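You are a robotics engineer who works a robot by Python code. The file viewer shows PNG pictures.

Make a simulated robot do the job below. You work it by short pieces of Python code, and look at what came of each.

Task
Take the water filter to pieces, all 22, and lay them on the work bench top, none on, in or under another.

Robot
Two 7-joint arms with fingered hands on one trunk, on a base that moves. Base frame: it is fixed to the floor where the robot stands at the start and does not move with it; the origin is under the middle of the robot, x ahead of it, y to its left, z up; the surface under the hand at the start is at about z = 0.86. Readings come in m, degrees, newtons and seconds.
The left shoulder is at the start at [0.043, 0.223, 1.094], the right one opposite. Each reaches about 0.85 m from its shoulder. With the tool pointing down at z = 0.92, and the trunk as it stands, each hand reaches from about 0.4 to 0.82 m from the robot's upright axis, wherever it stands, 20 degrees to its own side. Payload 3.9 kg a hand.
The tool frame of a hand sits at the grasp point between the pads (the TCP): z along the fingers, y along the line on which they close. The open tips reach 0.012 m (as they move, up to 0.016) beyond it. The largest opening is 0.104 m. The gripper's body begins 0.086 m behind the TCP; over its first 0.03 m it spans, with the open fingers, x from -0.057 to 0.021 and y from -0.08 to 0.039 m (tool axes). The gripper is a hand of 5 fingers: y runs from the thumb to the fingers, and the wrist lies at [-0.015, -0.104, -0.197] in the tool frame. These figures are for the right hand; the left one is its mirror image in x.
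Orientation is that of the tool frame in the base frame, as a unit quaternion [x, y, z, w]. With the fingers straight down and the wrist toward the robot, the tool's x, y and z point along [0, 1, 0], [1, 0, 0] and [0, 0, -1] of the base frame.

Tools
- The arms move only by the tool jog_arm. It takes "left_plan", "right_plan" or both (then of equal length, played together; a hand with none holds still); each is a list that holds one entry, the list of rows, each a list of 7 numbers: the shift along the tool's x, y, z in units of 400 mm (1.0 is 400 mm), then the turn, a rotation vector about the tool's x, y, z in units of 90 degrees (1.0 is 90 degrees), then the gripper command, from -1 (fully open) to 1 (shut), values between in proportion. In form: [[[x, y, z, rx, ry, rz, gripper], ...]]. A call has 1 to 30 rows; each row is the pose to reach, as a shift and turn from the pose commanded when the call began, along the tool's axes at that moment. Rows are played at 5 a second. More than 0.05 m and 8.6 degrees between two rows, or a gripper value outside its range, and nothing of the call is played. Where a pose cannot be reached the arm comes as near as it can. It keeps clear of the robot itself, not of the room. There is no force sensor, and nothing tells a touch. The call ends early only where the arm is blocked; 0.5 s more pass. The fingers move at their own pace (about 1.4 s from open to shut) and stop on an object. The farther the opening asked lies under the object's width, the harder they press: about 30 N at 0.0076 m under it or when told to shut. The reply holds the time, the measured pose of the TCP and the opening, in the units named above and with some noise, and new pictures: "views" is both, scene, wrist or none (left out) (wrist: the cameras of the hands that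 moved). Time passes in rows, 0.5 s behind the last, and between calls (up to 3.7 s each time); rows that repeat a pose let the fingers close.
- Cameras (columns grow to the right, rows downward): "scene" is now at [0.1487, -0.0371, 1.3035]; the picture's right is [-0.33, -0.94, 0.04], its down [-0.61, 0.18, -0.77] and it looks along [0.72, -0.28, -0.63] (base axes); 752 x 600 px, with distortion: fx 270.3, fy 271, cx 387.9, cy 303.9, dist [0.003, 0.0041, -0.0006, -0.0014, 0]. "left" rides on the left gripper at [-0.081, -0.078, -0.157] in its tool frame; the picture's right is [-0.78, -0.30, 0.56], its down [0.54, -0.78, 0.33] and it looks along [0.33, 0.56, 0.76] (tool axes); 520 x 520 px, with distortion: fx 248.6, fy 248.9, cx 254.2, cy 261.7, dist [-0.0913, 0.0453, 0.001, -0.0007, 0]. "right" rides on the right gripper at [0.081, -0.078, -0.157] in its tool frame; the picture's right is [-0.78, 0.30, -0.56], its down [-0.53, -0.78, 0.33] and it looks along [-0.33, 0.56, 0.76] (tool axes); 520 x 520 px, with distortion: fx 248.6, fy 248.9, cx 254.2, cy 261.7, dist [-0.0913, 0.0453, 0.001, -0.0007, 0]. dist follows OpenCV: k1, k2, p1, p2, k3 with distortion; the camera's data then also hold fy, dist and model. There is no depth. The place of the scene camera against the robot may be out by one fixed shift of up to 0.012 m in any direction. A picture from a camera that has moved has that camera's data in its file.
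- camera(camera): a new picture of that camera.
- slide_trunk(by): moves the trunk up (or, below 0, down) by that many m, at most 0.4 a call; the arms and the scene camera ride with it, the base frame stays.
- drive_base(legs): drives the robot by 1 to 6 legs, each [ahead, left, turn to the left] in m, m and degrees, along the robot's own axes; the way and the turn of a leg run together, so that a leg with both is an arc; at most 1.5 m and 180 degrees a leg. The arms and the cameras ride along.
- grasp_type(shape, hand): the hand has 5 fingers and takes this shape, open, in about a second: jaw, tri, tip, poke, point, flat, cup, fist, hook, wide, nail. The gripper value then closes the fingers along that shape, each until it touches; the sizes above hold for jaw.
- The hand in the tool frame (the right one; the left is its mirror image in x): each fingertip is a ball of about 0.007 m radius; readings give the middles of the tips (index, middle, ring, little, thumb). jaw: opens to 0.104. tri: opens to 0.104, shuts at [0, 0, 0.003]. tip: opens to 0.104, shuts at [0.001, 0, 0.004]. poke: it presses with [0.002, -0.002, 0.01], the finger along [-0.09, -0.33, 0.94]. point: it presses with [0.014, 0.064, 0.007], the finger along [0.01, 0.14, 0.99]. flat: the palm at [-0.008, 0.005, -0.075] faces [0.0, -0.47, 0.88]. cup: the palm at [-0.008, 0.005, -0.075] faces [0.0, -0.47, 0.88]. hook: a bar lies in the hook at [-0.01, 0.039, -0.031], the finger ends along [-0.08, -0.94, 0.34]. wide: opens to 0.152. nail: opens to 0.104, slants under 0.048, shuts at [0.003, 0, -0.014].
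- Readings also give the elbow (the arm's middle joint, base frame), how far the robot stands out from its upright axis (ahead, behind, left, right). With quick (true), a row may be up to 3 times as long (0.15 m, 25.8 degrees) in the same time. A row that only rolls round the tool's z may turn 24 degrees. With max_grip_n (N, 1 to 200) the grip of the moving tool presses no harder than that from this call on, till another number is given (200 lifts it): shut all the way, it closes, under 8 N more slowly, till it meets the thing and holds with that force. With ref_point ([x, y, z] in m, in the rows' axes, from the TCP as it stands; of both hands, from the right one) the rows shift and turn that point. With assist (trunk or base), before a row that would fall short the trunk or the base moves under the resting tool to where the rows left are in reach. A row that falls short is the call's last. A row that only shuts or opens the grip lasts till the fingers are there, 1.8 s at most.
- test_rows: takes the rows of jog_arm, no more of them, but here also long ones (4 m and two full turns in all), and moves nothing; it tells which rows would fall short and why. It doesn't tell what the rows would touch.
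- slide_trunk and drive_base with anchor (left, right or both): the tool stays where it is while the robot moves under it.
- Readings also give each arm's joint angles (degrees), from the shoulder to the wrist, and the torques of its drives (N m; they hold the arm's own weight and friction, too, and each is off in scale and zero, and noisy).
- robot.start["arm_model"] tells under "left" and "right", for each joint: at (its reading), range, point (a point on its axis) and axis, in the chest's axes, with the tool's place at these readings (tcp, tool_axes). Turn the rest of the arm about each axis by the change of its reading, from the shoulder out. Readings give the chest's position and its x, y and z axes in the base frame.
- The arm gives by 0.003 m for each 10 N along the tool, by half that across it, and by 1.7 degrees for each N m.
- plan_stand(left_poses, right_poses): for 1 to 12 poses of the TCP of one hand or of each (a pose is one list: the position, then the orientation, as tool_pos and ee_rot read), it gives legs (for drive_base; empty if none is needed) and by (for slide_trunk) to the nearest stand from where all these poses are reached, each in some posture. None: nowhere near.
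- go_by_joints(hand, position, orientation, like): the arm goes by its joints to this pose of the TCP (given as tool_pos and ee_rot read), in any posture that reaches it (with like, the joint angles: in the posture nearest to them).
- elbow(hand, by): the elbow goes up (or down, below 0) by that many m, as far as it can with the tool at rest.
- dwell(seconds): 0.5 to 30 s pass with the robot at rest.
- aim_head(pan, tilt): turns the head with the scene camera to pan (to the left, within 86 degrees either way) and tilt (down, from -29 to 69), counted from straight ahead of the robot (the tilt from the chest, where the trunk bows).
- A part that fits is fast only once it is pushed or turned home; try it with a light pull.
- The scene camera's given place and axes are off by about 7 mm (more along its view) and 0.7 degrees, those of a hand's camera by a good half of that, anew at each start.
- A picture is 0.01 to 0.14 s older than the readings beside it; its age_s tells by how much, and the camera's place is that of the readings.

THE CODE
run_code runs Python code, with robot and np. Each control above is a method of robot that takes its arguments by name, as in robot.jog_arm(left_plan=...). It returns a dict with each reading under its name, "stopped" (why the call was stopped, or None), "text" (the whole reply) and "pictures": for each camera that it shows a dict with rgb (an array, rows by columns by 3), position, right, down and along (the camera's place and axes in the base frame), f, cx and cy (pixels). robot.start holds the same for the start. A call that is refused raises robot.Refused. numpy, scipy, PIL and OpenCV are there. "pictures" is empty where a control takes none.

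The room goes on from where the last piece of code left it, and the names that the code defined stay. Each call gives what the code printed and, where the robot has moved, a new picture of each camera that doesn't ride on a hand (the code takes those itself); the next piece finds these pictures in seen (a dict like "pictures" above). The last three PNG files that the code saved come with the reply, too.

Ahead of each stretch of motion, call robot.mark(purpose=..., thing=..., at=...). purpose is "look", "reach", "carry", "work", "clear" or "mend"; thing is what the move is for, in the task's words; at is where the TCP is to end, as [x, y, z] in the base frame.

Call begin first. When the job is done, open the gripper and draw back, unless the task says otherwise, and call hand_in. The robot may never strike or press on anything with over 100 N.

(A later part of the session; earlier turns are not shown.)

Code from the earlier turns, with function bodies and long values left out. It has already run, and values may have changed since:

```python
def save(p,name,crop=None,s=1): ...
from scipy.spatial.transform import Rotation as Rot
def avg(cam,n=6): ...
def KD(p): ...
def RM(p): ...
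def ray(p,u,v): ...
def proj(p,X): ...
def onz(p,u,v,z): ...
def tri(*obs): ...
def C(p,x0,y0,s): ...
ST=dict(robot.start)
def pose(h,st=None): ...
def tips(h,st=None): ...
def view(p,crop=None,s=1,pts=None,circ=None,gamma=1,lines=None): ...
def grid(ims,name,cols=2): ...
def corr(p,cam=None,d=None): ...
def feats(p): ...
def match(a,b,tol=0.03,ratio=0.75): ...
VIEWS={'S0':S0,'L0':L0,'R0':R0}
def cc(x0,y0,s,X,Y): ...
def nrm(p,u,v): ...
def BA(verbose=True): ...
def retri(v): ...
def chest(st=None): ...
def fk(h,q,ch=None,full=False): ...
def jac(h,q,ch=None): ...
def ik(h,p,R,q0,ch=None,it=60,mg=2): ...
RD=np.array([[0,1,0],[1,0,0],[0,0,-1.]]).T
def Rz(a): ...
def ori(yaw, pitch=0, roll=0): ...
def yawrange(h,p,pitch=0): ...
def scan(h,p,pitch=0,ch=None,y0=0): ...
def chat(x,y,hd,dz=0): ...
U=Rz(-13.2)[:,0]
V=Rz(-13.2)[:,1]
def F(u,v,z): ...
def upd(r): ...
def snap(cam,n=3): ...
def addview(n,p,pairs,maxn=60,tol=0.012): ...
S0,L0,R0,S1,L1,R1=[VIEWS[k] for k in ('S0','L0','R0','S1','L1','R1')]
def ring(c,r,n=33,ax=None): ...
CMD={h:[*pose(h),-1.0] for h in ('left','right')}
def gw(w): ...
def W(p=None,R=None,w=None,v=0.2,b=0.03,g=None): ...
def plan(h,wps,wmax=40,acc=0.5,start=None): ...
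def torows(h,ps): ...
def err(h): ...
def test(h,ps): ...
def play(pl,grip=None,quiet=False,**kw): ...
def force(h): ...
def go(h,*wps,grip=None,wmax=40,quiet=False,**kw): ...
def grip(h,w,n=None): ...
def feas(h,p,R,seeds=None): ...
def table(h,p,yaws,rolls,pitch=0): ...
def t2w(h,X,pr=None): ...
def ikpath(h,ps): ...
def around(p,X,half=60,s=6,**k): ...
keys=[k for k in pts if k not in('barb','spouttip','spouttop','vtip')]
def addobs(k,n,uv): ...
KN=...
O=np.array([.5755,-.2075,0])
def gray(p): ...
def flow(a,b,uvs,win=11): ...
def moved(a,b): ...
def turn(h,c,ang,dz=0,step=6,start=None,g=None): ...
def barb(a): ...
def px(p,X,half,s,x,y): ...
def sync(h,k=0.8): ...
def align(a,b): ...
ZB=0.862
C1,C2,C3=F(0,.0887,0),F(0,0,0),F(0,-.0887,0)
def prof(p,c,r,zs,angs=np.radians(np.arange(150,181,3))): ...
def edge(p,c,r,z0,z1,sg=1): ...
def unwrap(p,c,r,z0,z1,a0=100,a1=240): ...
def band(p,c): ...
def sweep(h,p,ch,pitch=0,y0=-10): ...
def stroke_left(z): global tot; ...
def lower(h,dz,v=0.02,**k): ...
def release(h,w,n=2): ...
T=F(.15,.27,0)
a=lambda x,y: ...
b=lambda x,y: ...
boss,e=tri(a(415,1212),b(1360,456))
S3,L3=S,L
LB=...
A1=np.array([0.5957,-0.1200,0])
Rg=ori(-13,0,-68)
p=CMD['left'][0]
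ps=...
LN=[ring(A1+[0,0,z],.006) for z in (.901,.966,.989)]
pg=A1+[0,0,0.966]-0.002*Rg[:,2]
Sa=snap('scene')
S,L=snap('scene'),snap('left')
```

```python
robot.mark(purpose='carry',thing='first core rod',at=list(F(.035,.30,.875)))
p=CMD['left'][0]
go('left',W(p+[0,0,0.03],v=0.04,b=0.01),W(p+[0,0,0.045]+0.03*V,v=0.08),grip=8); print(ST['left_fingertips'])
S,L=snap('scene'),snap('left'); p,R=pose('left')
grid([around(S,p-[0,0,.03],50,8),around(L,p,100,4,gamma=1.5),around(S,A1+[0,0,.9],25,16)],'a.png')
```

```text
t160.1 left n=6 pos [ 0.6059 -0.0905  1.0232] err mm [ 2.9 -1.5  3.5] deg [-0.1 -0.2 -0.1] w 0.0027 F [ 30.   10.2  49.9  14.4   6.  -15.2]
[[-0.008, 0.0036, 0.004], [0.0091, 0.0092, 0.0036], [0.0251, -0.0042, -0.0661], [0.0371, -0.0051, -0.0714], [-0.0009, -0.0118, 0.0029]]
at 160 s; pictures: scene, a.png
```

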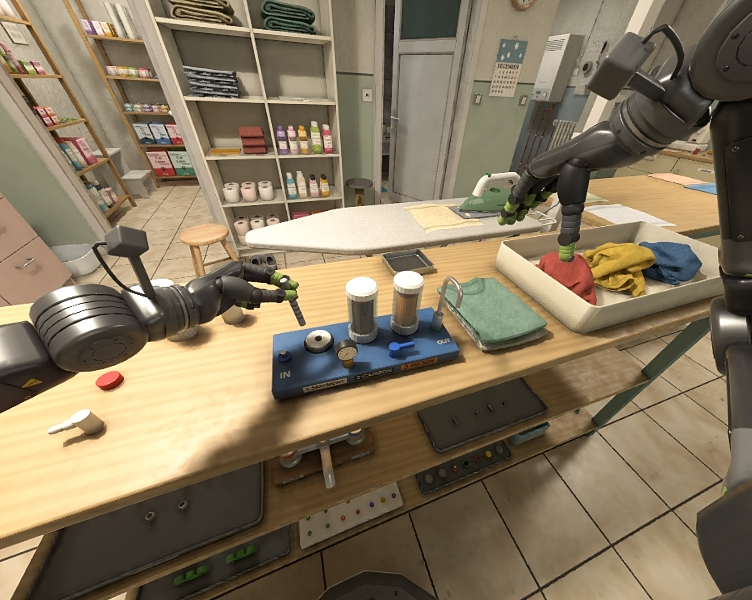

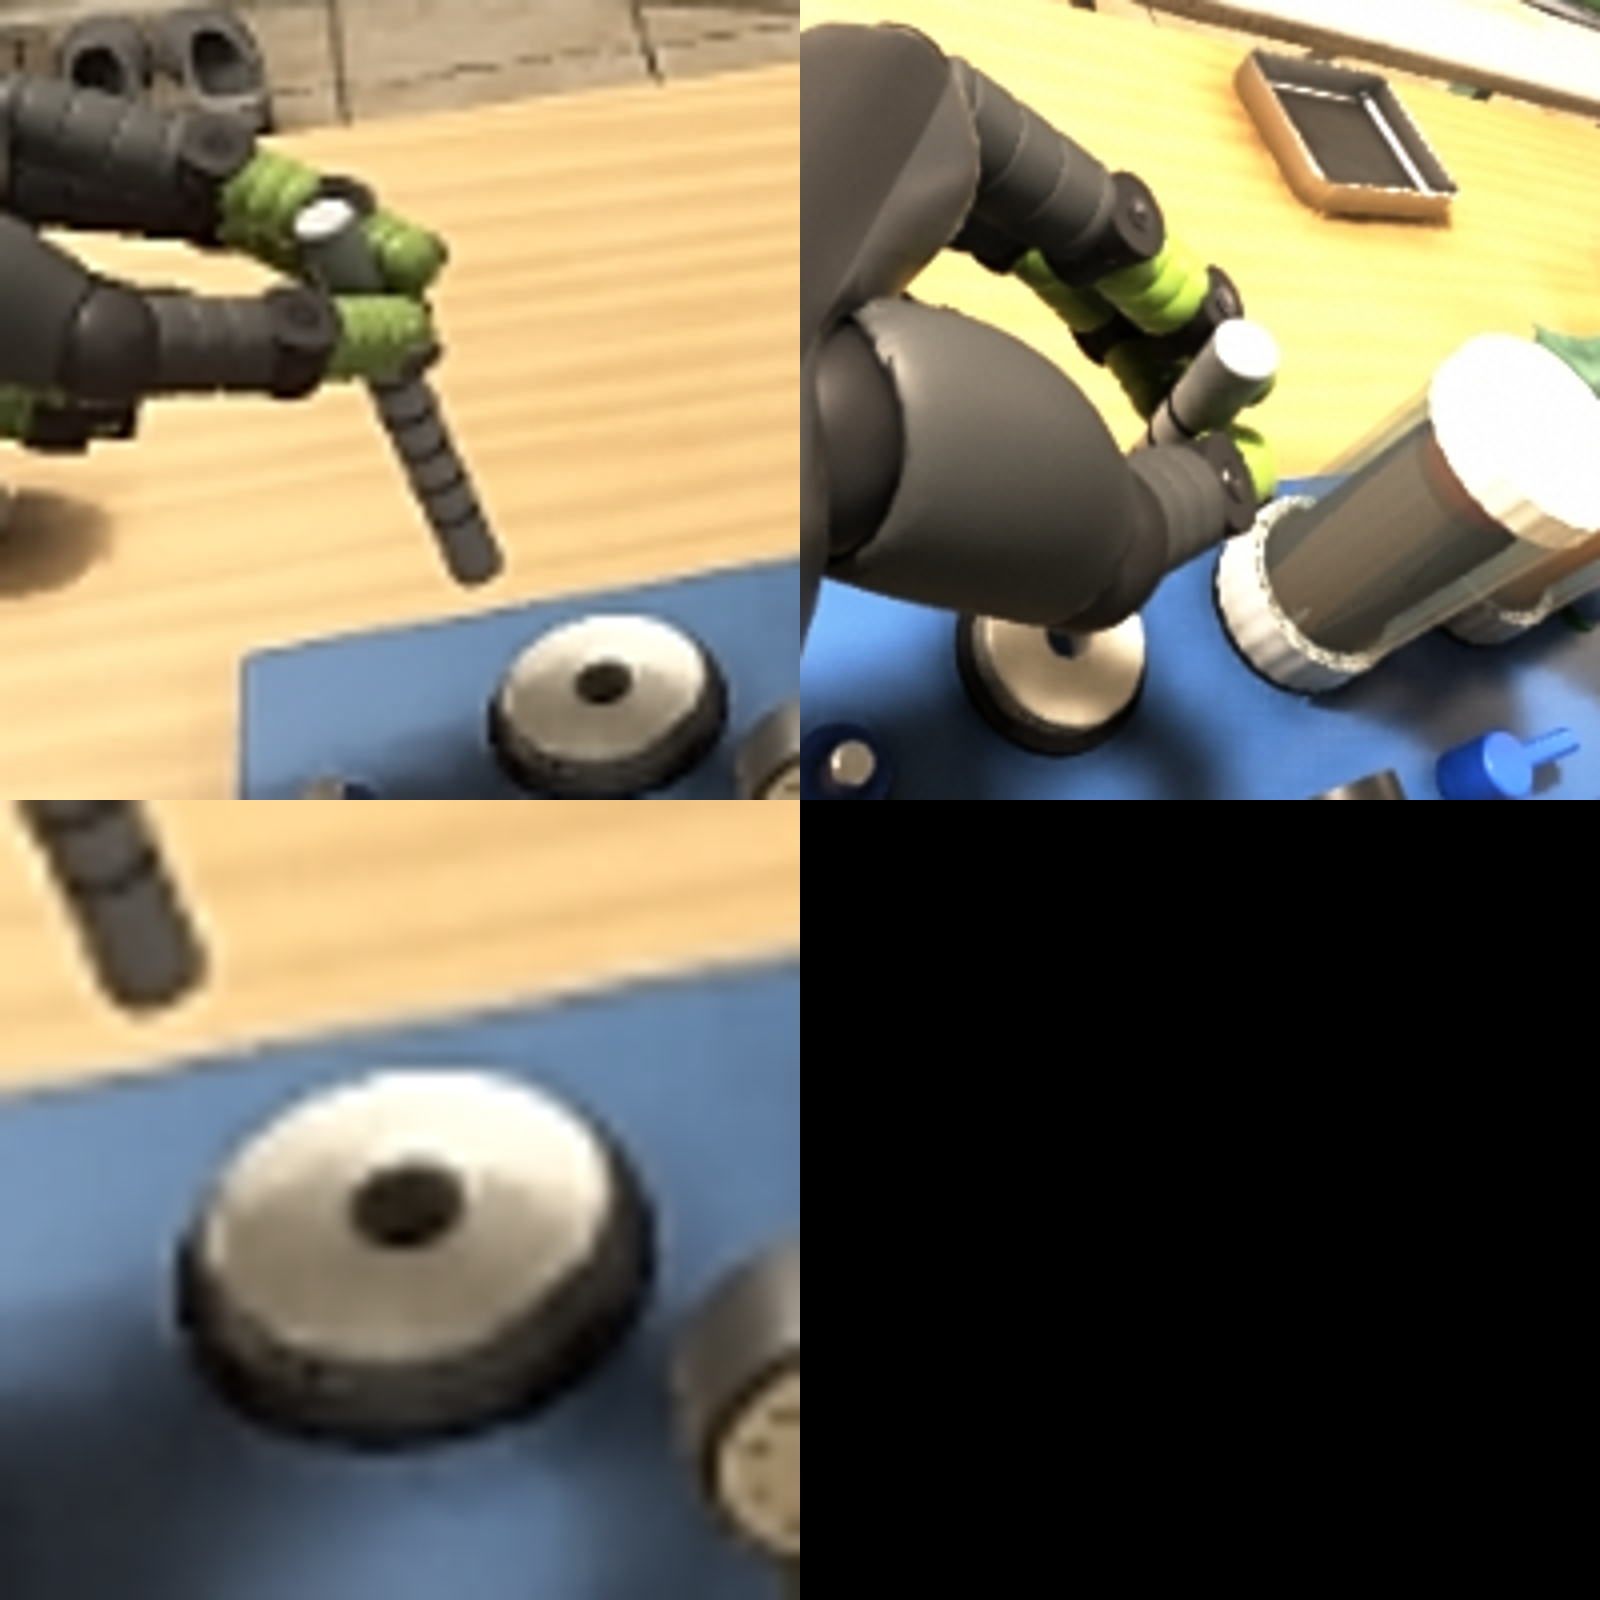

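```python
a=lambda x,y:px(S,p-[0,0,.03],50,8,x,y); b=lambda x,y:px(L,p,100,4,x-800,y)
top,e=tri(a(326,218),b(1248,350)); print(top,e,R.T@(top-p))
o,d=ray(*a(474,562)); t=((top-o)@U)/(d@U); bot=o+t*d; print(bot,np.linalg.norm(top-bot),R.T@(bot-p))
tt,bt=R.T@(top-p),R.T@(bot-p)
for ro in (20,25,30):
    Rl=ori(-8,0,ro); print(ro,(Rl@tt)[2],(Rl@bt)[2],(np.array(ST['left_fingertips'])@Rl.T)[:,2]-0.0075)
```

```text
[ 0.6043 -0.084   1.0449] [0.0002, 0.0002] [-0.0179 -0.0029 -0.0137]
[ 0.6013 -0.097   0.9475] 0.09826386676173836 [ 0.0674 -0.0035  0.0351]
20 0.006704481897765402 -0.009936713686730304 [-0.014  -0.0078  0.0632  0.0723 -0.0105]
25 0.004804305695892847 -0.0033331927720241083 [-0.0145 -0.0069  0.063   0.0729 -0.0105]
30 0.0028675658267554535 0.003295695752314009 [-0.015  -0.0061  0.0623  0.0729 -0.0105]
at 160 s; pictures: none, as the robot has not moved
```

```python
sync('left',0.5)
T=F(.03,.29,0); Rl=ori(-10,0,22)
ps=plan('left',[W(F(0.0,.23,1.0),ori(-12,0,-20),b=0.05),W(T+[0,0,0.92],Rl,b=0.03),W(T+[0,0,0.884],v=0.07,b=0.003),W(T+[0,0,0.8765],v=0.02)])
print(len(ps),ikpath('left',ps))
play({'left':ps})
S=snap('scene')
robot.mark(purpose='clear',thing='first core rod',at=list(T+[0,0,0.93]))
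play({'left':release('left',0.017,1)})
S_,L=snap('scene'),snap('left')
grid([around(S,T+0.03*V+[0,0,.87],50,8),around(S_,T+0.03*V+[0,0,.87],50,8),around(L,T+[0,0,.87],100,4,gamma=1.5)],'a.png')
```

```text
16 (np.float64(0.0001), array([ 107.,   28., -109.,   98., -126.,   82., -110.]))
t163.7 left n=16 pos [0.6701 0.0676 0.8772] err mm [-0.8 -0.4  0.7] deg [ 0.1 -0.2  0.1] w 0.0026 F [-3.3  2.9 39.1  1.6  1.5 -0.4]
t165.3 left n=1 pos [0.6703 0.0693 0.8749] err mm [-0.6  1.3 -1.6] deg [ 0.1 -0.1  0.2] w 0.0215 F [-4.4  3.5 40.7  1.4  1.2 -0.7]
at 165 s; pictures: scene, a.png
```

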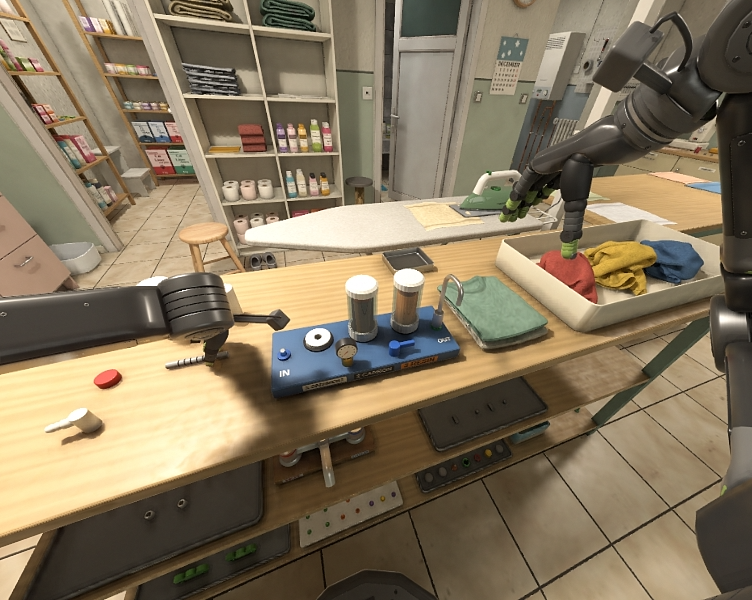

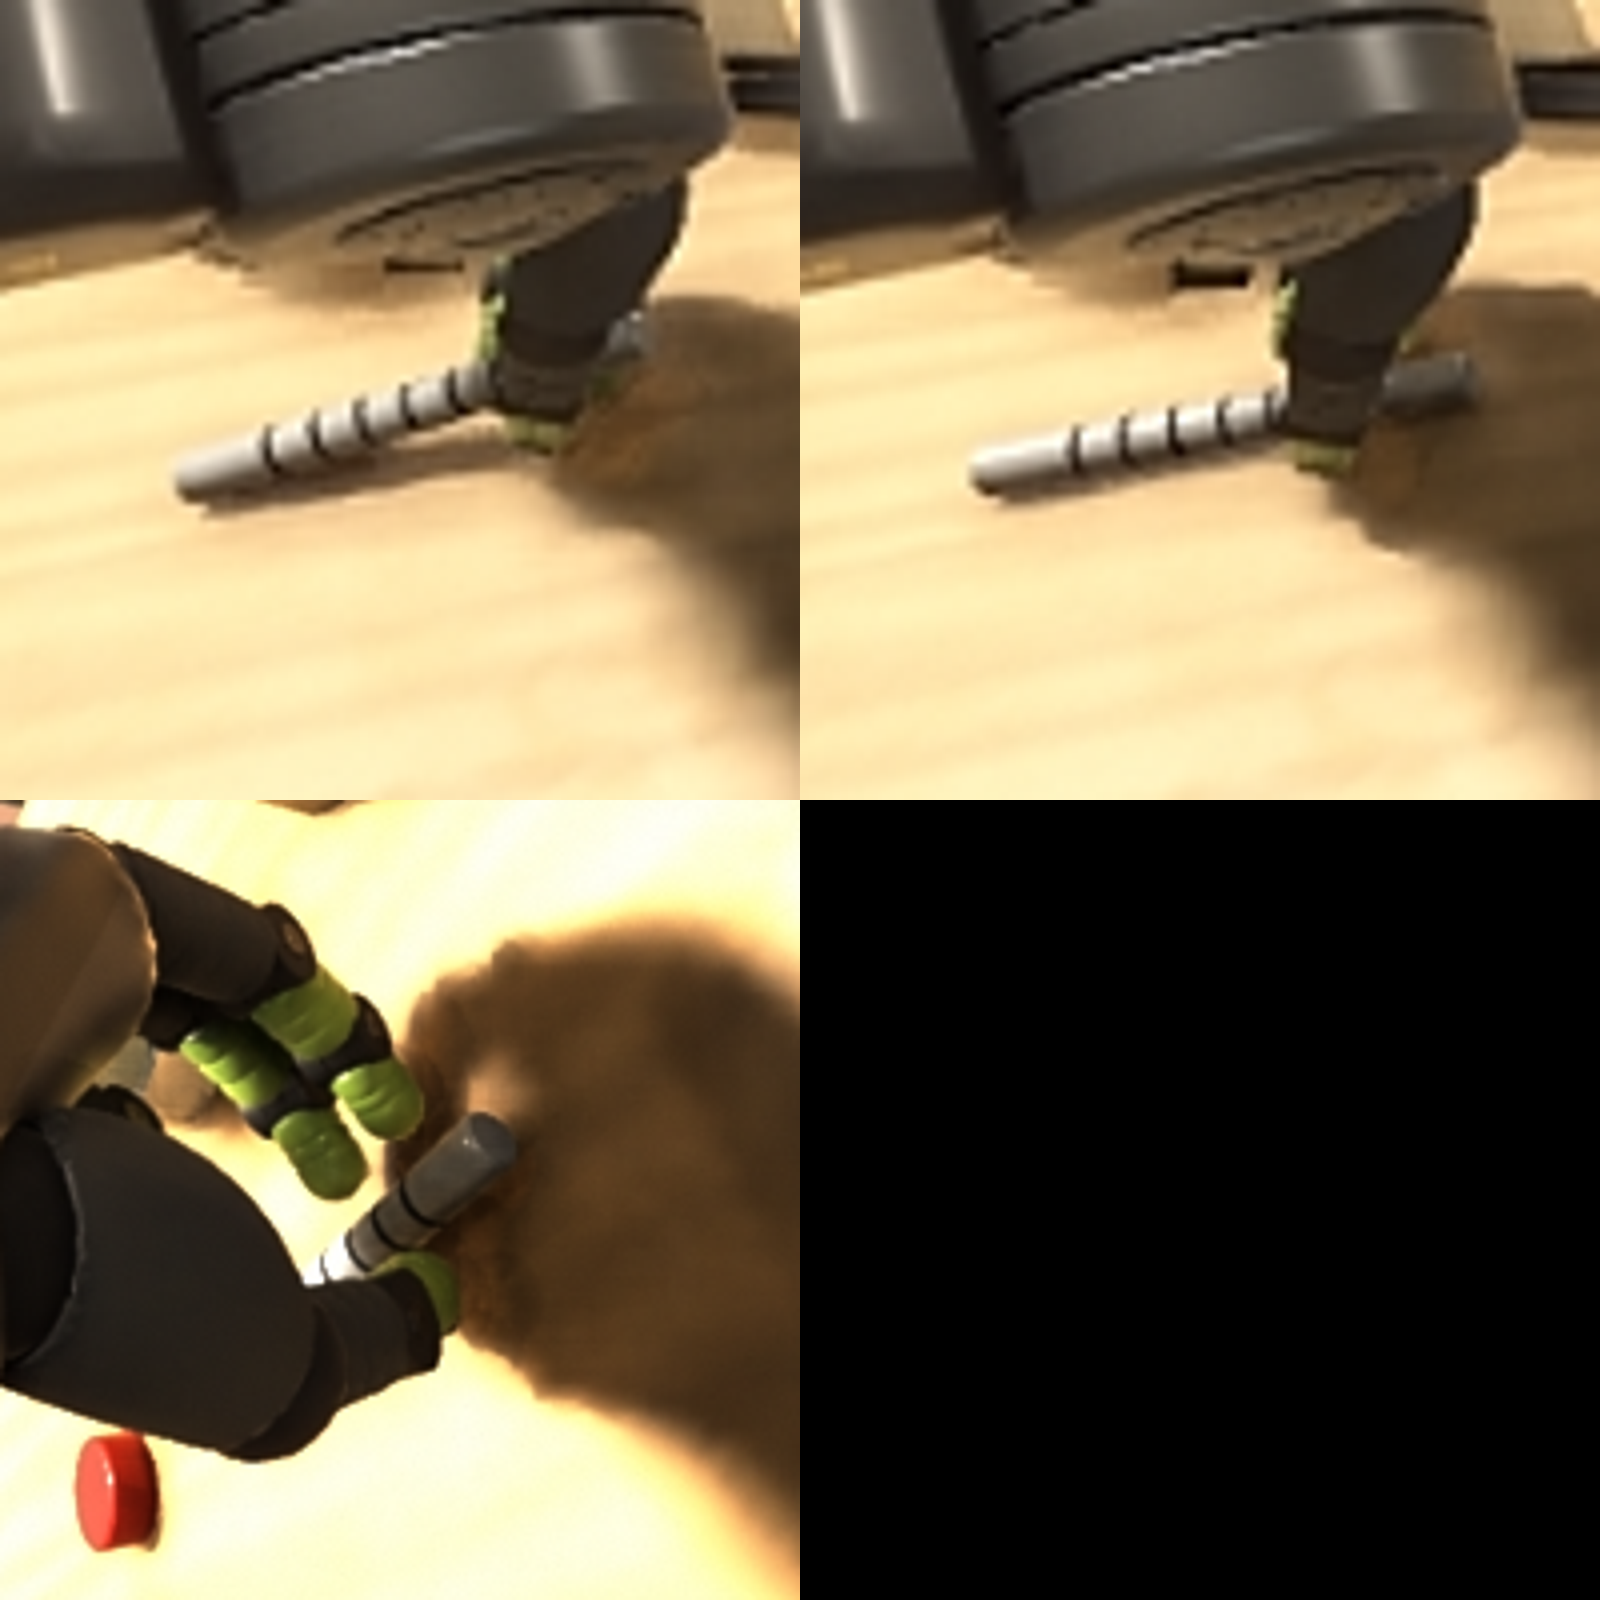

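```python
robot.mark(purpose='clear',thing='first core rod',at=list(CMD['left'][0]+[0,0,0.13]))
r=upd(robot.slide_trunk(by=0.13,anchor='right')); print(r['text'])
for h in ('left','right'): CMD[h]=[*pose(h),CMD[h][2]]
robot.mark(purpose='reach',thing='spout of the water filter',at=list(F(-.019,-.154,.955)))
r=upd(robot.grasp_type(shape='tri',hand='right')); print(r['right_fingertips'],r['right_tool_pos'])
CMD['right']=[*pose('right'),-1.0]
S,R_=snap('scene'),snap('right')
Ps=F(-.019,-.154,0)
LN=[ring(C2+[0,0,1.0135],.029),ring(C3+[0,0,1.0135],.029),ring(Ps+[0,0,.935],.011),ring(Ps+[0,0,.893],.012),[Ps+[0,0,.935],Ps+[0,0,1.0]],ring(A1+[0,0,.901],.025)]
grid([around(S,C2+[0,0,.95],100,4,lines=LN),around(S,Ps+[0,0,.96],40,10,lines=LN),around(R_,Ps+[0,0,.96],50,8,lines=LN)],'a.png')
```

```text
time_s: 168.0
left_tool_pos: [0.6704, 0.0687, 1.0038]
left_ee_rot: [0.751, 0.632, 0.147, -0.123]
left_width: 0.0182
left_shape: tri
left_fingertips: [[-0.0082, 0.0163, 0.0045], [0.0072, 0.016, 0.0028], [0.0254, -0.0077, -0.055], [0.0362, -0.0079, -0.062], [-0.0002, -0.0154, 0.0039]]
left_joint angles: [98.7, 26.3, -108.2, 91.5, -126.2, 79.0, -114.1]
left_joint torques: [25.99, 0.0, 5.59, -1.52, -1.02, 0.21, 0.1]
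left_elbow: [0.449, 0.3018, 1.2667]
right_tool_pos: [0.4243, -0.4051, 1.138]
right_ee_rot: [0.766, 0.643, -0.001, -0.002]
right_width: 0.1037
right_shape: jaw
right_fingertips: [[0.0057, 0.0574, 0.0034], [-0.0116, 0.0596, 0.0036], [-0.0279, 0.0591, -0.0001], [-0.0433, 0.0567, -0.0198], [-0.0005, -0.0585, 0.002]]
right_joint angles: [60.1, 76.6, -33.6, 122.0, -106.0, 87.8, -141.3]
right_joint torques: [11.83, 6.2, 8.81, 0.43, -0.6, -0.6, -0.02]
right_elbow: [0.0836, -0.5359, 1.1981]
trunk travel left (down, up): [-0.344, 0.047]
robot x, y, heading: [0.0826, 0.0129, -10.1]
stands out: [0.624, 0.338, 0.423, 0.615]
chest position: [0.0571, 0.0155, 1.229]
chest axes: [[0.9847, -0.1742, -0.0104], [0.1742, 0.9847, 0.0012], [0.01, -0.003, 0.9999]]
head pan, tilt: [-19.5, 33.1]
[[0.0097, 0.0581, 0.0027], [-0.0088, 0.0584, 0.0039], [-0.0251, -0.0067, -0.05], [-0.0372, -0.009, -0.0557], [-0.0005, -0.0585, 0.002]] [0.4241, -0.4052, 1.1385]
at 169 s; pictures: scene, a.png
```

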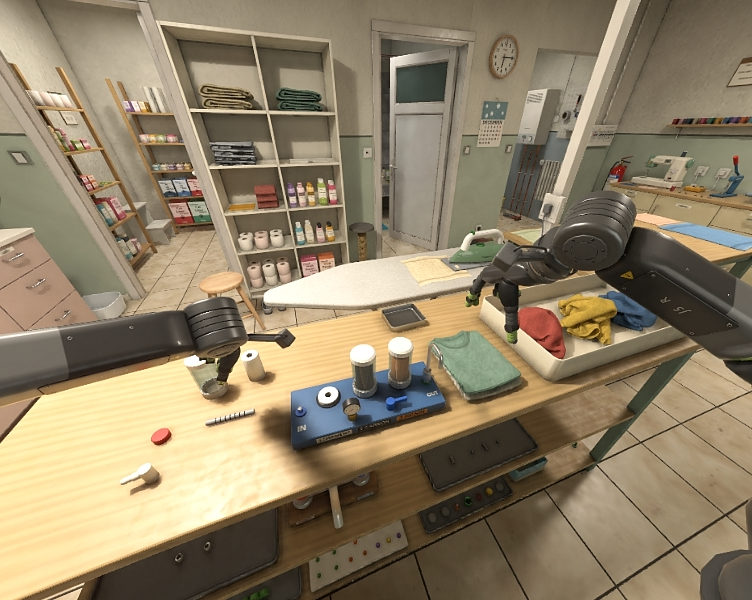

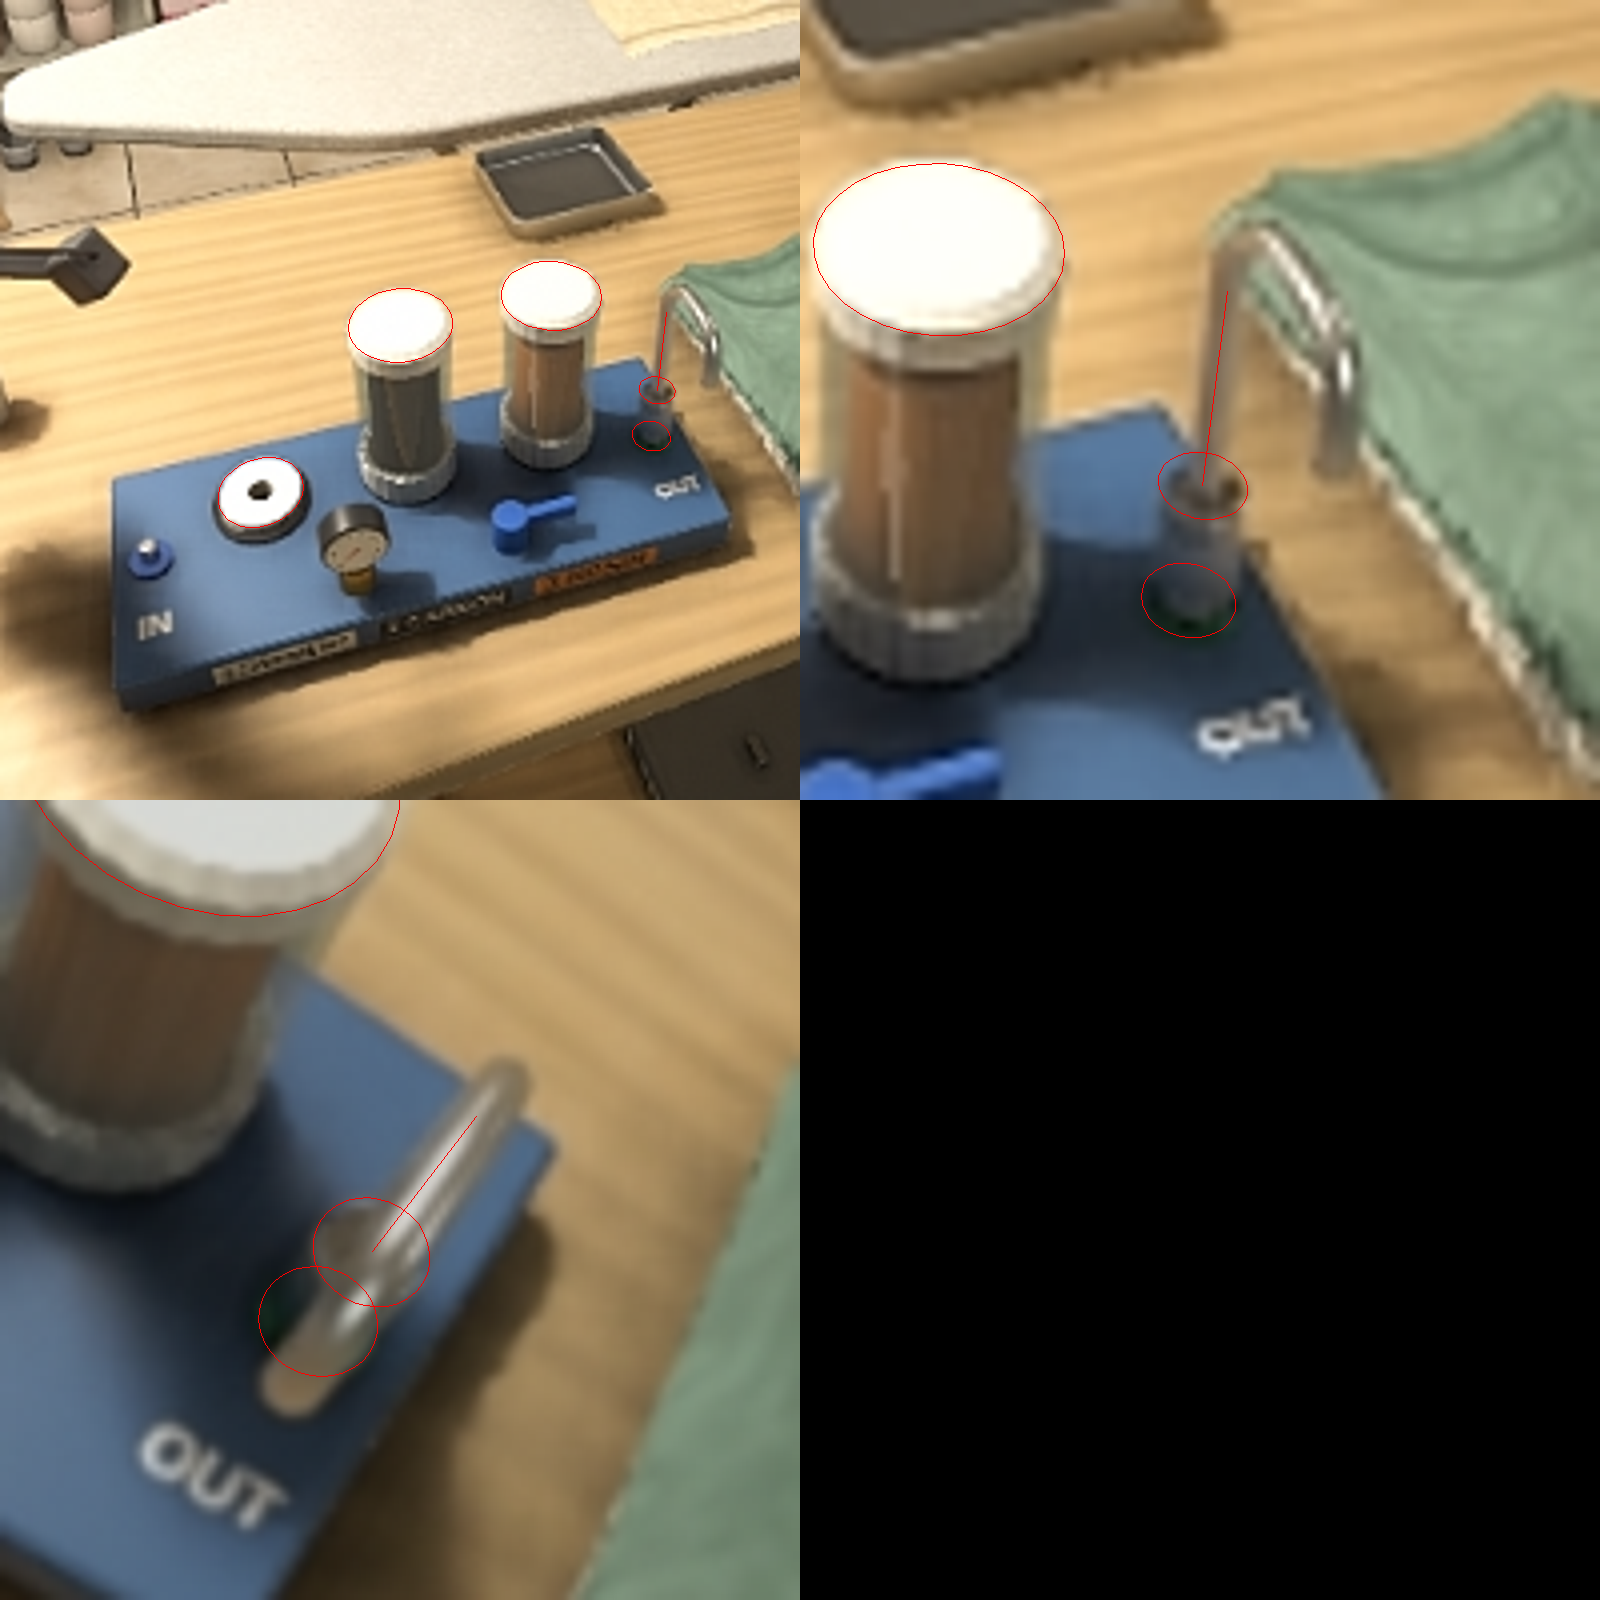

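```python
def uv_(X): return np.round([(X-O)@U,(X-O)@V,X[2]],3)
for n,ob in dict(bask_FL=((S0,622,311),(S1,590,306)),bask_BL=((S0,539,242),(S1,503,240)),shirtFL=((S0,503,335),(S1,487,343))).items(): X,e=tri(*ob); print(n,X,e,uv_(X))
for uv in [(382,311),(392,333),(427,322),(414,304)]: print('tray',uv_(onz(S,*uv,0.87)))
for uv in [(0,578),(300,497),(600,383),(0,430),(50,392),(300,315)]: print('edge',uv_(onz(S,*uv,ZB)))
ch=chest()
print([(h,i+2,sweep(h,c+[0,0,1.009],ch,0)) for h in ('right',) for i,c in enumerate((C2,C3))])
for n,p in dict(c2u=C2+[0,0,1.08],c2=C2+[0,0,.89],c3u=C3+[0,0,1.08],c3=C3+[0,0,.97],c3d=C3+[0,0,.89],ga=F(-.067,.044,.93),va=F(-.067,-.045,.91),b1=F(.2,.1,.975),b2=F(.2,-.05,.975),b3=F(.18,-.05,.87),b4=F(.135,.11,.875),b5=F(.12,-.17,.87)).items():
    print(n,[(h,scan(h,p,0,ch,-20)[0]) for h in ('left','right')])
table('right',Ps+[0,0,.957],range(-45,16,15),(60,70,80))
table('right',F(.135,.11,.875),range(-45,31,15),(-10,-20,-30))
```

```text
bask_FL [ 0.3953 -0.6885  0.9226] [0.0009, 0.0009] [-0.066 -0.509  0.923]
bask_BL [ 0.6891 -0.7185  0.9447] [0.0011, 0.0011] [ 0.227 -0.472  0.945]
shirtFL [ 0.4358 -0.4174  0.891 ] [0.0033, 0.0033] [-0.088 -0.236  0.891]
tray [ 0.338 -0.135  0.87 ]
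tray [ 0.21  -0.134  0.87 ]
tray [ 0.233 -0.268  0.87 ]
tray [ 0.35  -0.264  0.87 ]
edge [-0.162  0.588  0.862]
edge [-0.185  0.163  0.862]
edge [-0.131 -0.617  0.862]
edge [0.137 0.788 0.862]
edge [0.232 0.759 0.862]
edge [0.404 0.153 0.862]
[('right', 2, [-320, 35]), ('right', 3, [-330, 25])]
c2u [('left', [[-60, 30]]), ('right', [[-150, 30]])]
c2 [('left', [[-60, 20]]), ('right', [[-160, 30]])]
c3u [('left', [[-60, -20]]), ('right', [[-160, 20]])]
c3 [('left', [[-60, -20]]), ('right', [[-200, 20]])]
c3d [('left', [[-60, -20]]), ('right', [[-200, 20]])]
ga [('left', [[-70, 70]]), ('right', [[-200, 40]])]
va [('left', [[-70, 10]]), ('right', [[-200, 40]])]
b1 [('left', []), ('right', [])]
b2 [('left', []), ('right', [[-50, 0]])]
b3 [('left', []), ('right', [[-50, 0]])]
b4 [('left', [[-30, 0]]), ('right', [[-40, 10]])]
b5 [('left', []), ('right', [[-100, 0]])]
right [ 0.522 -0.353  0.957] pitch 0 yaws [-45, -30, -15, 0, 15]
  60  X X X X X
  70  X X X X X
  80  X X X X X
right [ 0.732 -0.131  0.875] pitch 0 yaws [-45, -30, -15, 0, 15, 30]
 -10  . . X X X .
 -20  . . X X X X
 -30  . . . X X X
at 169 s; pictures: none, as the robot has not moved
```

```python
Rg=ori(-13,0,76); pg=Ps+[0,0,0.958]-0.004*Rg[:,2]
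robot.mark(purpose='reach',thing='spout of the water filter',at=list(pg))
pr=plan('right',[W(pg-0.075*Rg[:,2]+[0,0,0.06],ori(-13,0,62),w=0.04,b=0.04),W(pg-0.055*Rg[:,2],Rg,w=0.034,v=0.12,b=0.015),W(pg-0.025*Rg[:,2],v=0.06)])
pl=plan('left',[W(F(-.03,.46,1.04),ori(0),w=0.052,v=0.12)])
print(len(pr),len(pl),ikpath('right',pr),test('right',pr))
play({'right':pr,'left':pl})
S,R_=snap('scene'),snap('right')
grid([around(S,pg,50,8,lines=LN,circ=[(t,0.007) for t in tips('right')]),around(R_,pg,100,4,lines=LN,circ=[(t,0.007) for t in tips('right')])],'a.png')
```

```text
13 9 (np.float64(0.0182), array([  18.,   21.,   27.,   79.,  -95.,   82., -170.])) right hand would fall short: row 12 (row 12: joint 7 at its end (1 is at the shoulder); short by 0.012 m and 1.0 degrees; another posture of the arm reaches the last pose; with assist the robot looks for a place from which the rows are in reach)
right fingertips at the last pose, as now bent (base frame): [[0.573, -0.388, 0.975], [0.573, -0.392, 0.957], [0.495, -0.431, 0.954], [0.493, -0.439, 0.944], [0.459, -0.365, 0.966]]
!! time_s: 172.4
left_tool_pos: [0.6526, 0.2466, 1.0407]
left_ee_rot: [0.708, 0.706, -0.002, -0.001]
left_width: 0.0508
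left_shape: tri
left_fingertips: [[-0.009, 0.0325, 0.0043], [0.0094, 0.0334, 0.0043], [0.0254, -0.0077, -0.055], [0.0362, -0.0079, -0.062], [0.0002, -0.0339, 0.0026]]
left_joint angles: [101.7, 63.9, -102.5, 105.0, -116.6, 64.2, -121.5]
left_joint torques: [18.1, -2.0, 6.3, -1.28, -0.84, -0.41, 0.16]
left_elbow: [0.34, 0.482, 1.2572]
right_tool_pos: [0.5084, -0.4065, 0.9792]
right_ee_rot: [0.624, 0.493, 0.474, -0.378]
right_width: 0.0334
right_shape: tri
right_fingertips: [[0.0082, 0.0242, 0.0048], [-0.0096, 0.0241, 0.0041], [-0.0248, -0.0066, -0.0551], [-0.0362, -0.0077, -0.0621], [-0.0002, -0.0245, 0.0025]]
right_joint angles: [16.6, 30.7, 20.0, 76.7, -84.0, 77.0, -172.5]
right_joint torques: [13.02, 10.49, 4.18, 6.75, 1.32, -0.5, -0.06]
right_elbow: [0.1177, -0.3963, 0.9668]
right hand out of reach, approached as far as the arm can: row 11 (row 11: joint 7 at its end (1 is at the shoulder); short by 0.007 m and 1.0 degrees)
left joints allow a turn about the tool's z of: [30.0, -170.0]
right joints allow a turn about the tool's z of: [130.0, 0.0]
trunk travel left (down, up): [-0.344, 0.047]
robot x, y, heading: [0.0826, 0.0129, -10.1]
stands out: [0.586, 0.339, 0.58, 0.588]
chest position: [0.0562, 0.0162, 1.2306]
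chest axes: [[0.9847, -0.1742, -0.0102], [0.1742, 0.9847, 0.0001], [0.01, -0.0019, 0.9999]]
head pan, tilt: [-19.5, 33.1]
Traceback (most recent call last):
  File "code59", line 7, in <module>
    play({'right':pr,'left':pl})
    ~~~~^^^^^^^^^^^^^^^^^^^^^^^^
  File "code11", line 55, in play
    raise RuntimeError('stopped')
RuntimeError: stopped
at 172 s; pictures: scene
```

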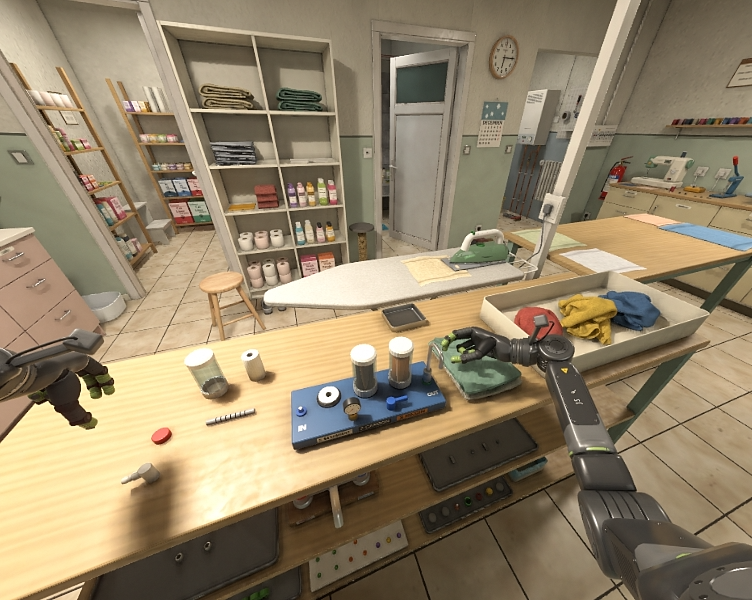

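```python
def safe(h,ps):
    t=test(h,ps)
    if not t.startswith('every row'): raise RuntimeError(t)
    return ps
def go(h,*wps,grip=None,wmax=40,quiet=False,**kw): return play({h:safe(h,plan(h,wps,wmax))},grip,quiet,**kw)
for y in (-13,-22,-30):
    for ro in (66,74):
        for pi in (-10,0,10):
            Rg=Rz(y)@RD@Rot.from_euler('y',ro,degrees=True).as_matrix()@Rot.from_euler('z',pi,degrees=True).as_matrix()
            pg=Ps+[0,0,0.958]-0.004*Rg[:,2]; ps=plan('right',[W(pg,Rg),W(pg+[0,0,0.06])])
            print(y,ro,pi,ikpath('right',ps),test('right',ps)[:60].split('\n')[0],Rg[:,1].round(2))
```

```text
-13 66 -10 (np.float64(0.0416), array([  16.,   34.,   12.,   90.,  -85.,   68., -170.])) right hand would fall short: row 1, 2, 3, 4 (row 1: joint 7  [ 0.98 -0.15  0.16]
-13 66 0 (np.float64(0.0051), array([  17.,   32.,   14.,   92.,  -94.,   73., -160.])) every row is in reach [ 0.97 -0.22  0.  ]
-13 66 10 (np.float64(0.0001), array([  17.,   34.,   12.,   94.,  -98.,   74., -146.])) every row is in reach [ 0.94 -0.29 -0.16]
-13 74 -10 (np.float64(0.0483), array([  15.,   27.,   17.,   86.,  -84.,   72., -170.])) right hand would fall short: row 1, 2, 3, 4, 5 (row 1: joint [ 0.97 -0.17  0.17]
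-13 74 0 (np.float64(0.006), array([  17.,   26.,   19.,   88.,  -91.,   76., -162.])) every row is in reach [ 0.97 -0.22  0.  ]
-13 74 10 (np.float64(0.0003), array([  18.,   27.,   18.,   91.,  -97.,   78., -149.])) every row is in reach [ 0.95 -0.27 -0.17]
-22 66 -10 (np.float64(0.0219), array([  10.,   34.,   13.,   97.,  -90.,   59., -165.])) right hand would fall short: row 2 (row 2: joint 7 at its en [ 0.94 -0.3   0.16]
-22 66 0 (np.float64(0.002), array([  13.,   27.,   19.,  100., -104.,   70., -152.])) every row is in reach [ 0.93 -0.37  0.  ]
-22 66 10 (np.float64(0.0002), array([  12.,   33.,   14.,  102., -106.,   68., -137.])) every row is in reach [ 0.89 -0.43 -0.16]
-22 74 -10 (np.float64(0.0325), array([  12.,   24.,   21.,   94.,  -90.,   66., -169.])) right hand would fall short: row 2, 3 (row 2: joint 7 at its [ 0.93 -0.32  0.17]
-22 74 0 (np.float64(0.0031), array([  12.,   23.,   22.,   97.,  -99.,   70., -155.])) every row is in reach [ 0.93 -0.37  0.  ]
-22 74 10 (np.float64(0.0001), array([  11.,   30.,   17.,   99., -100.,   66., -140.])) every row is in reach [ 0.9  -0.41 -0.17]
-30 66 -10 (np.float64(0.0046), array([   6.,   30.,   16.,  104., -101.,   55., -157.])) every row is in reach [ 0.89 -0.43  0.16]
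-30 66 0 (np.float64(0.0002), array([   8.,   28.,   17.,  107., -110.,   61., -142.])) every row is in reach [ 0.87 -0.5   0.  ]
-30 66 10 (np.float64(0.0002), array([   9.,   31.,   15.,  109., -115.,   65., -128.])) every row is in reach [ 0.82 -0.55 -0.16]
-30 74 -10 (np.float64(0.0101), array([   5.,   27.,   17.,  101.,  -92.,   52., -162.])) every row is in reach [ 0.88 -0.45  0.17]
-30 74 0 (np.float64(0.0002), array([   6.,   24.,   20.,  104., -103.,   59., -147.])) every row is in reach [ 0.87 -0.5   0.  ]
-30 74 10 (np.float64(0.0001), array([   7.,   27.,   18.,  106., -109.,   61., -132.])) every row is in reach [ 0.83 -0.53 -0.17]
at 172 s; pictures: scene
```

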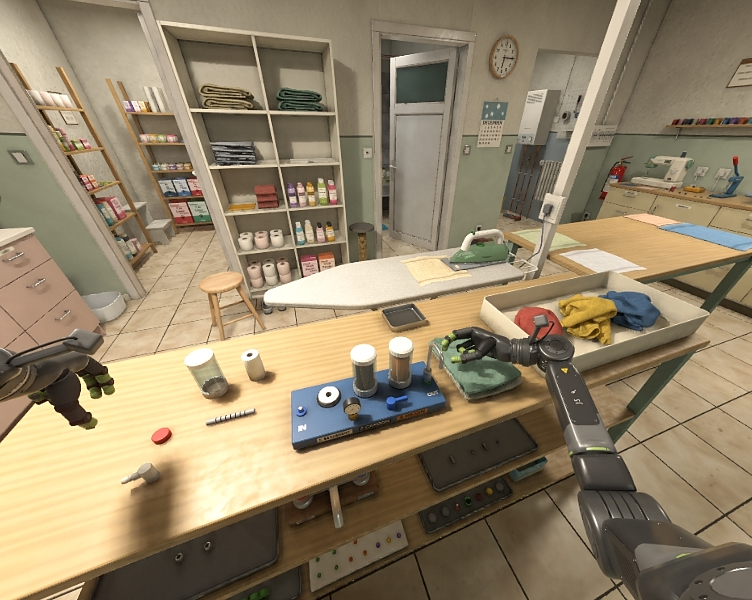

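```python
Rg=ori(-25,0,75); pg=Ps+[0,0,0.958]-0.004*Rg[:,2]
go('right',W(pg-0.024*Rg[:,2],Rg,w=0.034,v=0.06))
S,R_=snap('scene'),snap('right')
grid([around(S,pg,40,10,lines=LN,circ=[(t,0.007) for t in tips('right')]),around(R_,pg,100,4,lines=LN,circ=[(t,0.007) for t in tips('right')])],'a.png')
view(R_,None,2).save('b.png')
```

```text
t173.7 right n=3 pos [ 0.5113 -0.3776  0.9641] err mm [ 0.9  0.  -1.1] deg [ 0.3  0.2 -0.3] w 0.0334 F [  8.2 -12.   26.8  -2.7   4.1   3.7]
at 174 s; pictures: scene, a.png, b.png
```

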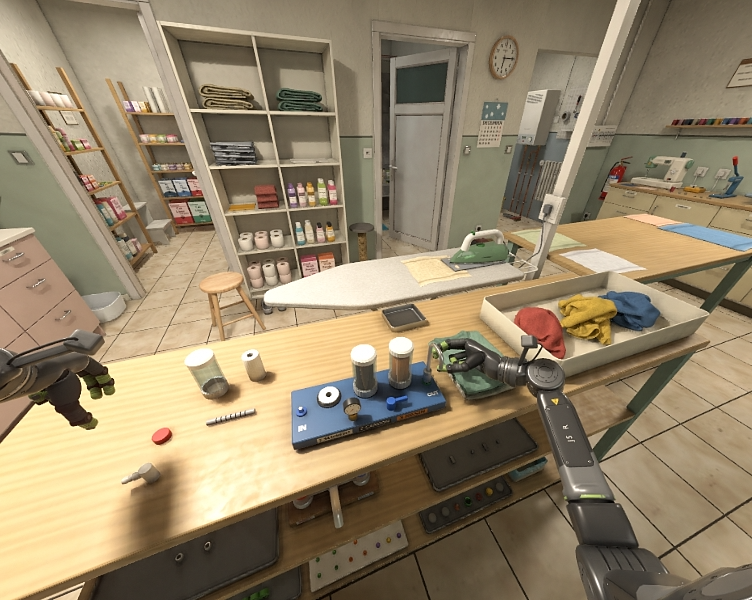

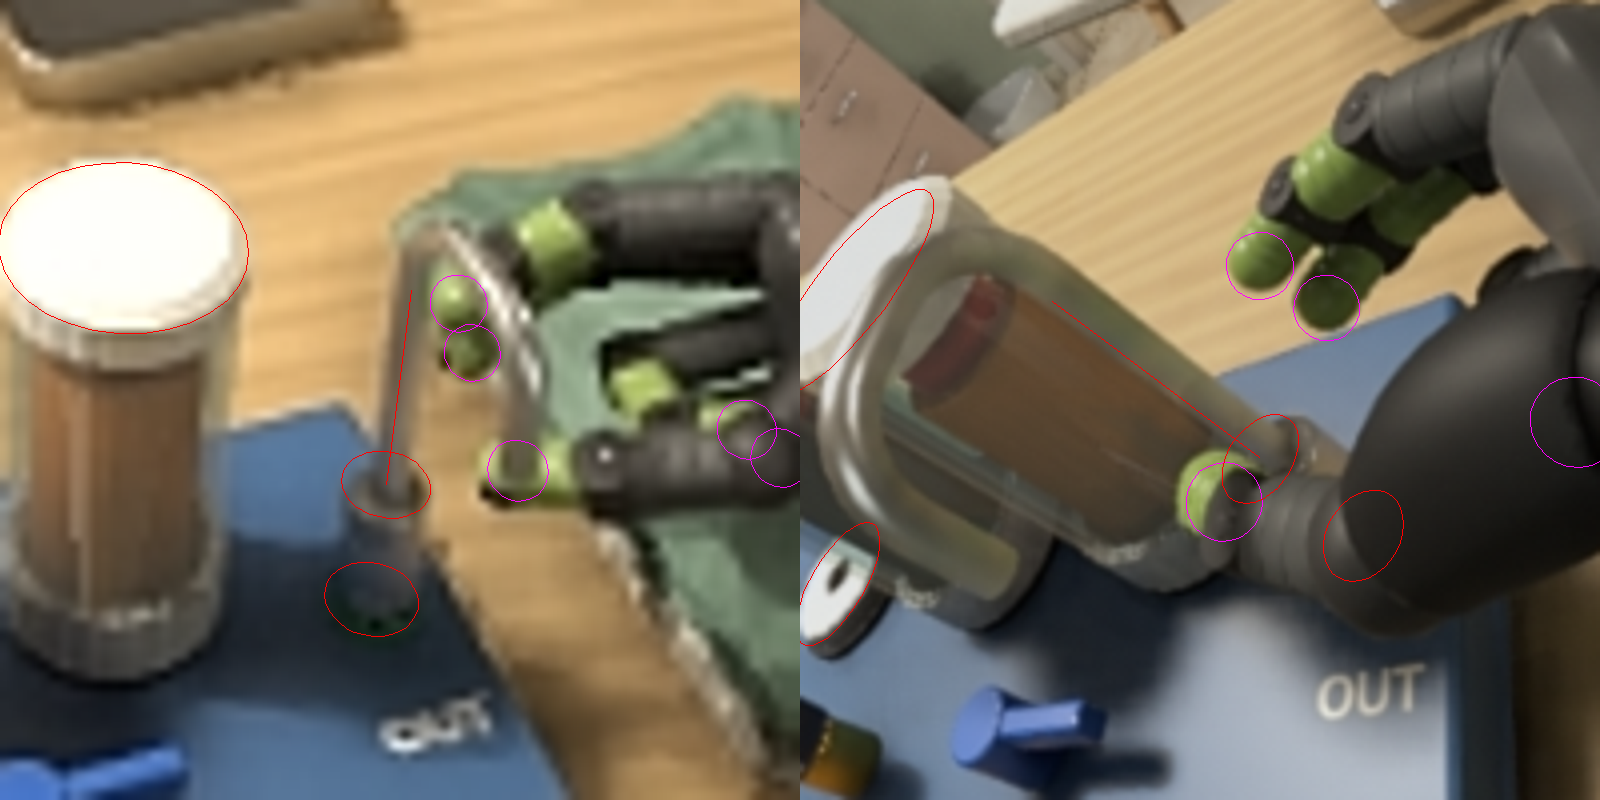

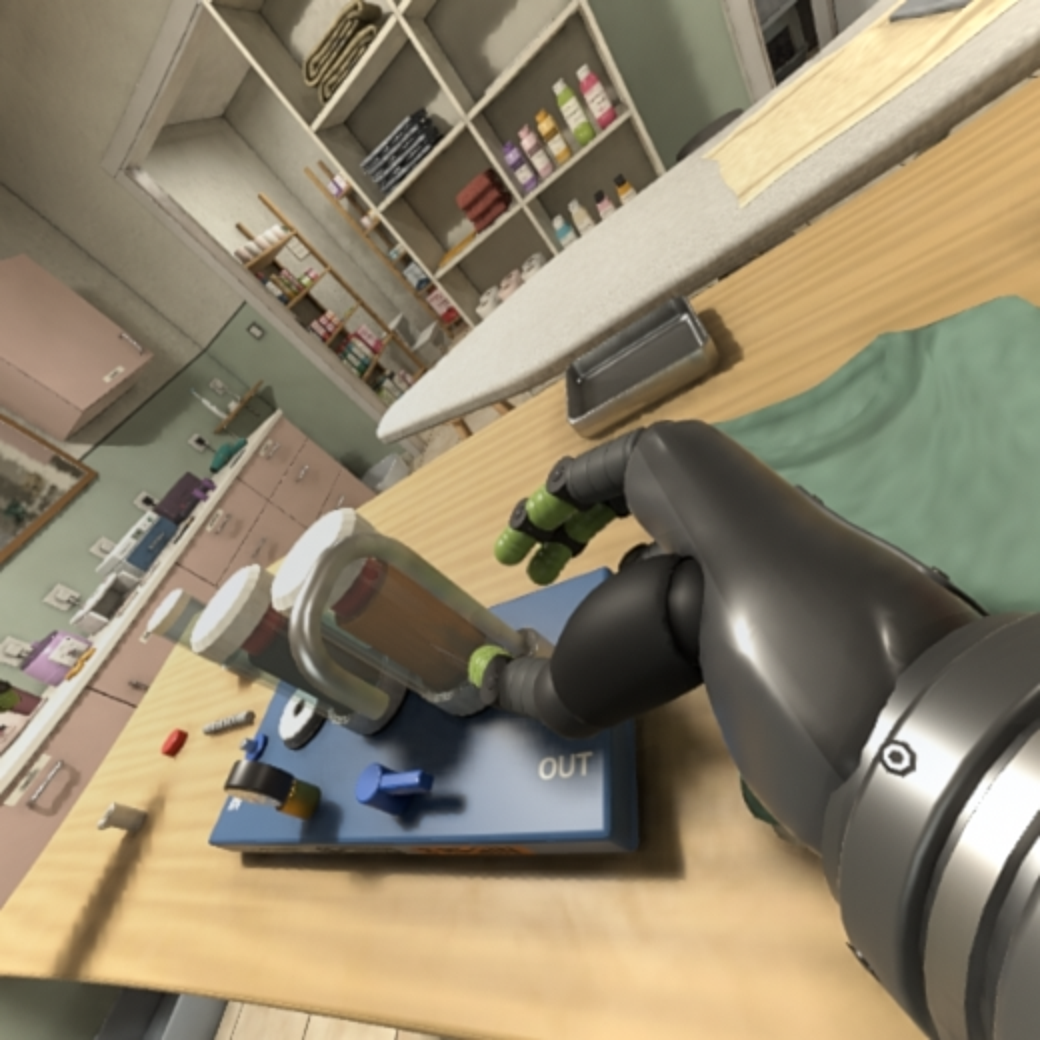

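```python
S4,R4=S,R_
addview('S4',S4,['S2']);addview('R4',R4,['S4','R1','R0','L2'])
t=tips('right'); a=lambda x,y:px(S4,pg,40,10,x,y); b=lambda x,y:px(R4,pg,100,4,x-800,y)
KN+=[('R4',t[0],b(1258,259)[1:],1),('R4',t[1],b(1326,300)[1:],1),('R4',t[4],b(1217,492)[1:],2),('S4',t[0],a(456,298)[1:],1),('S4',t[1],a(468,350)[1:],1)]
addobs('OUT','R4',b(1371,692)[1:]);addobs('OUT','S4',a(436,724)[1:]);addobs('valve','R4',b(979,722)[1:]);addobs('FR','R4',cc(0,0,2,607,834));addobs('cap3','S4',a(122,240)[1:])
X=BA()
for i,k in enumerate(keys): print(k,uv_(X[i]),end='; ')
S4,R4=VIEWS['S4'],VIEWS['R4']
def vline(*obs):
    A=[];B=[]
    for p,u,v in obs:
        o,d=ray(p,u,v); n=np.array([-d[1],d[0]]);n/=np.linalg.norm(n);A.append(n);B.append(n@o[:2])
    return np.r_[np.linalg.lstsq(np.array(A),np.array(B),rcond=None)[0],0]
a2=lambda x,y:(S4,*a0(x,y)[1:]); a0=lambda x,y:px(S,pg,40,10,x,y); b0=lambda x,y:px(R_,pg,100,4,x-800,y); b2=lambda x,y:(R4,*b0(x,y)[1:])
print(uv_(vline(a2(396,400),b2(1150,348))),uv_(tri(a2(388,487),b2(1277,452))[0]))
grid([around(S4,pg,40,10,lines=LN),around(R4,pg,70,5.7,lines=LN,gamma=0.7)],'a.png')
```

```text
S4 S2 347; R4 S4 13; R4 R1 5; R4 R0 8; R4 L2 5; median 0.15569987596004609 known [0.8 0.3 0.9 0.4 0.6 0.3 0.9 0.5 0.9 0.2 0.5 0.1 1.3 0.3 1.1 0.5 0.9 0.2
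 1.1 1.4 1.7 0.5 0.5 1.  0.4 0.2]
scene [ 0.2734 12.13   -0.8264] [-0.1247  0.0611 -0.2991]
left [-1.9525 -0.0263  7.1415] [0.0361 0.343  0.0016]
right [-2.2233  2.5258 -2.4971] [-0.3443 -0.3139  0.3562]
cap1 [0.001 0.089 1.015]; cap2 [0.    0.    1.016]; cap3 [ 0.    -0.089  1.016]; inlet [-0.019  0.154  0.929]; gauge [-0.074  0.043  0.93 ]; valve [-0.065 -0.046  0.912]; FL [-0.088  0.174  0.887]; FR [-0.087 -0.178  0.889]; BL [0.049 0.176 0.886]; IN [-0.06   0.154  0.889]; OUT [-0.058 -0.157  0.889]; [-0.016 -0.156  0.   ] [-0.018 -0.156  0.932]
at 174 s; pictures: a.png
```

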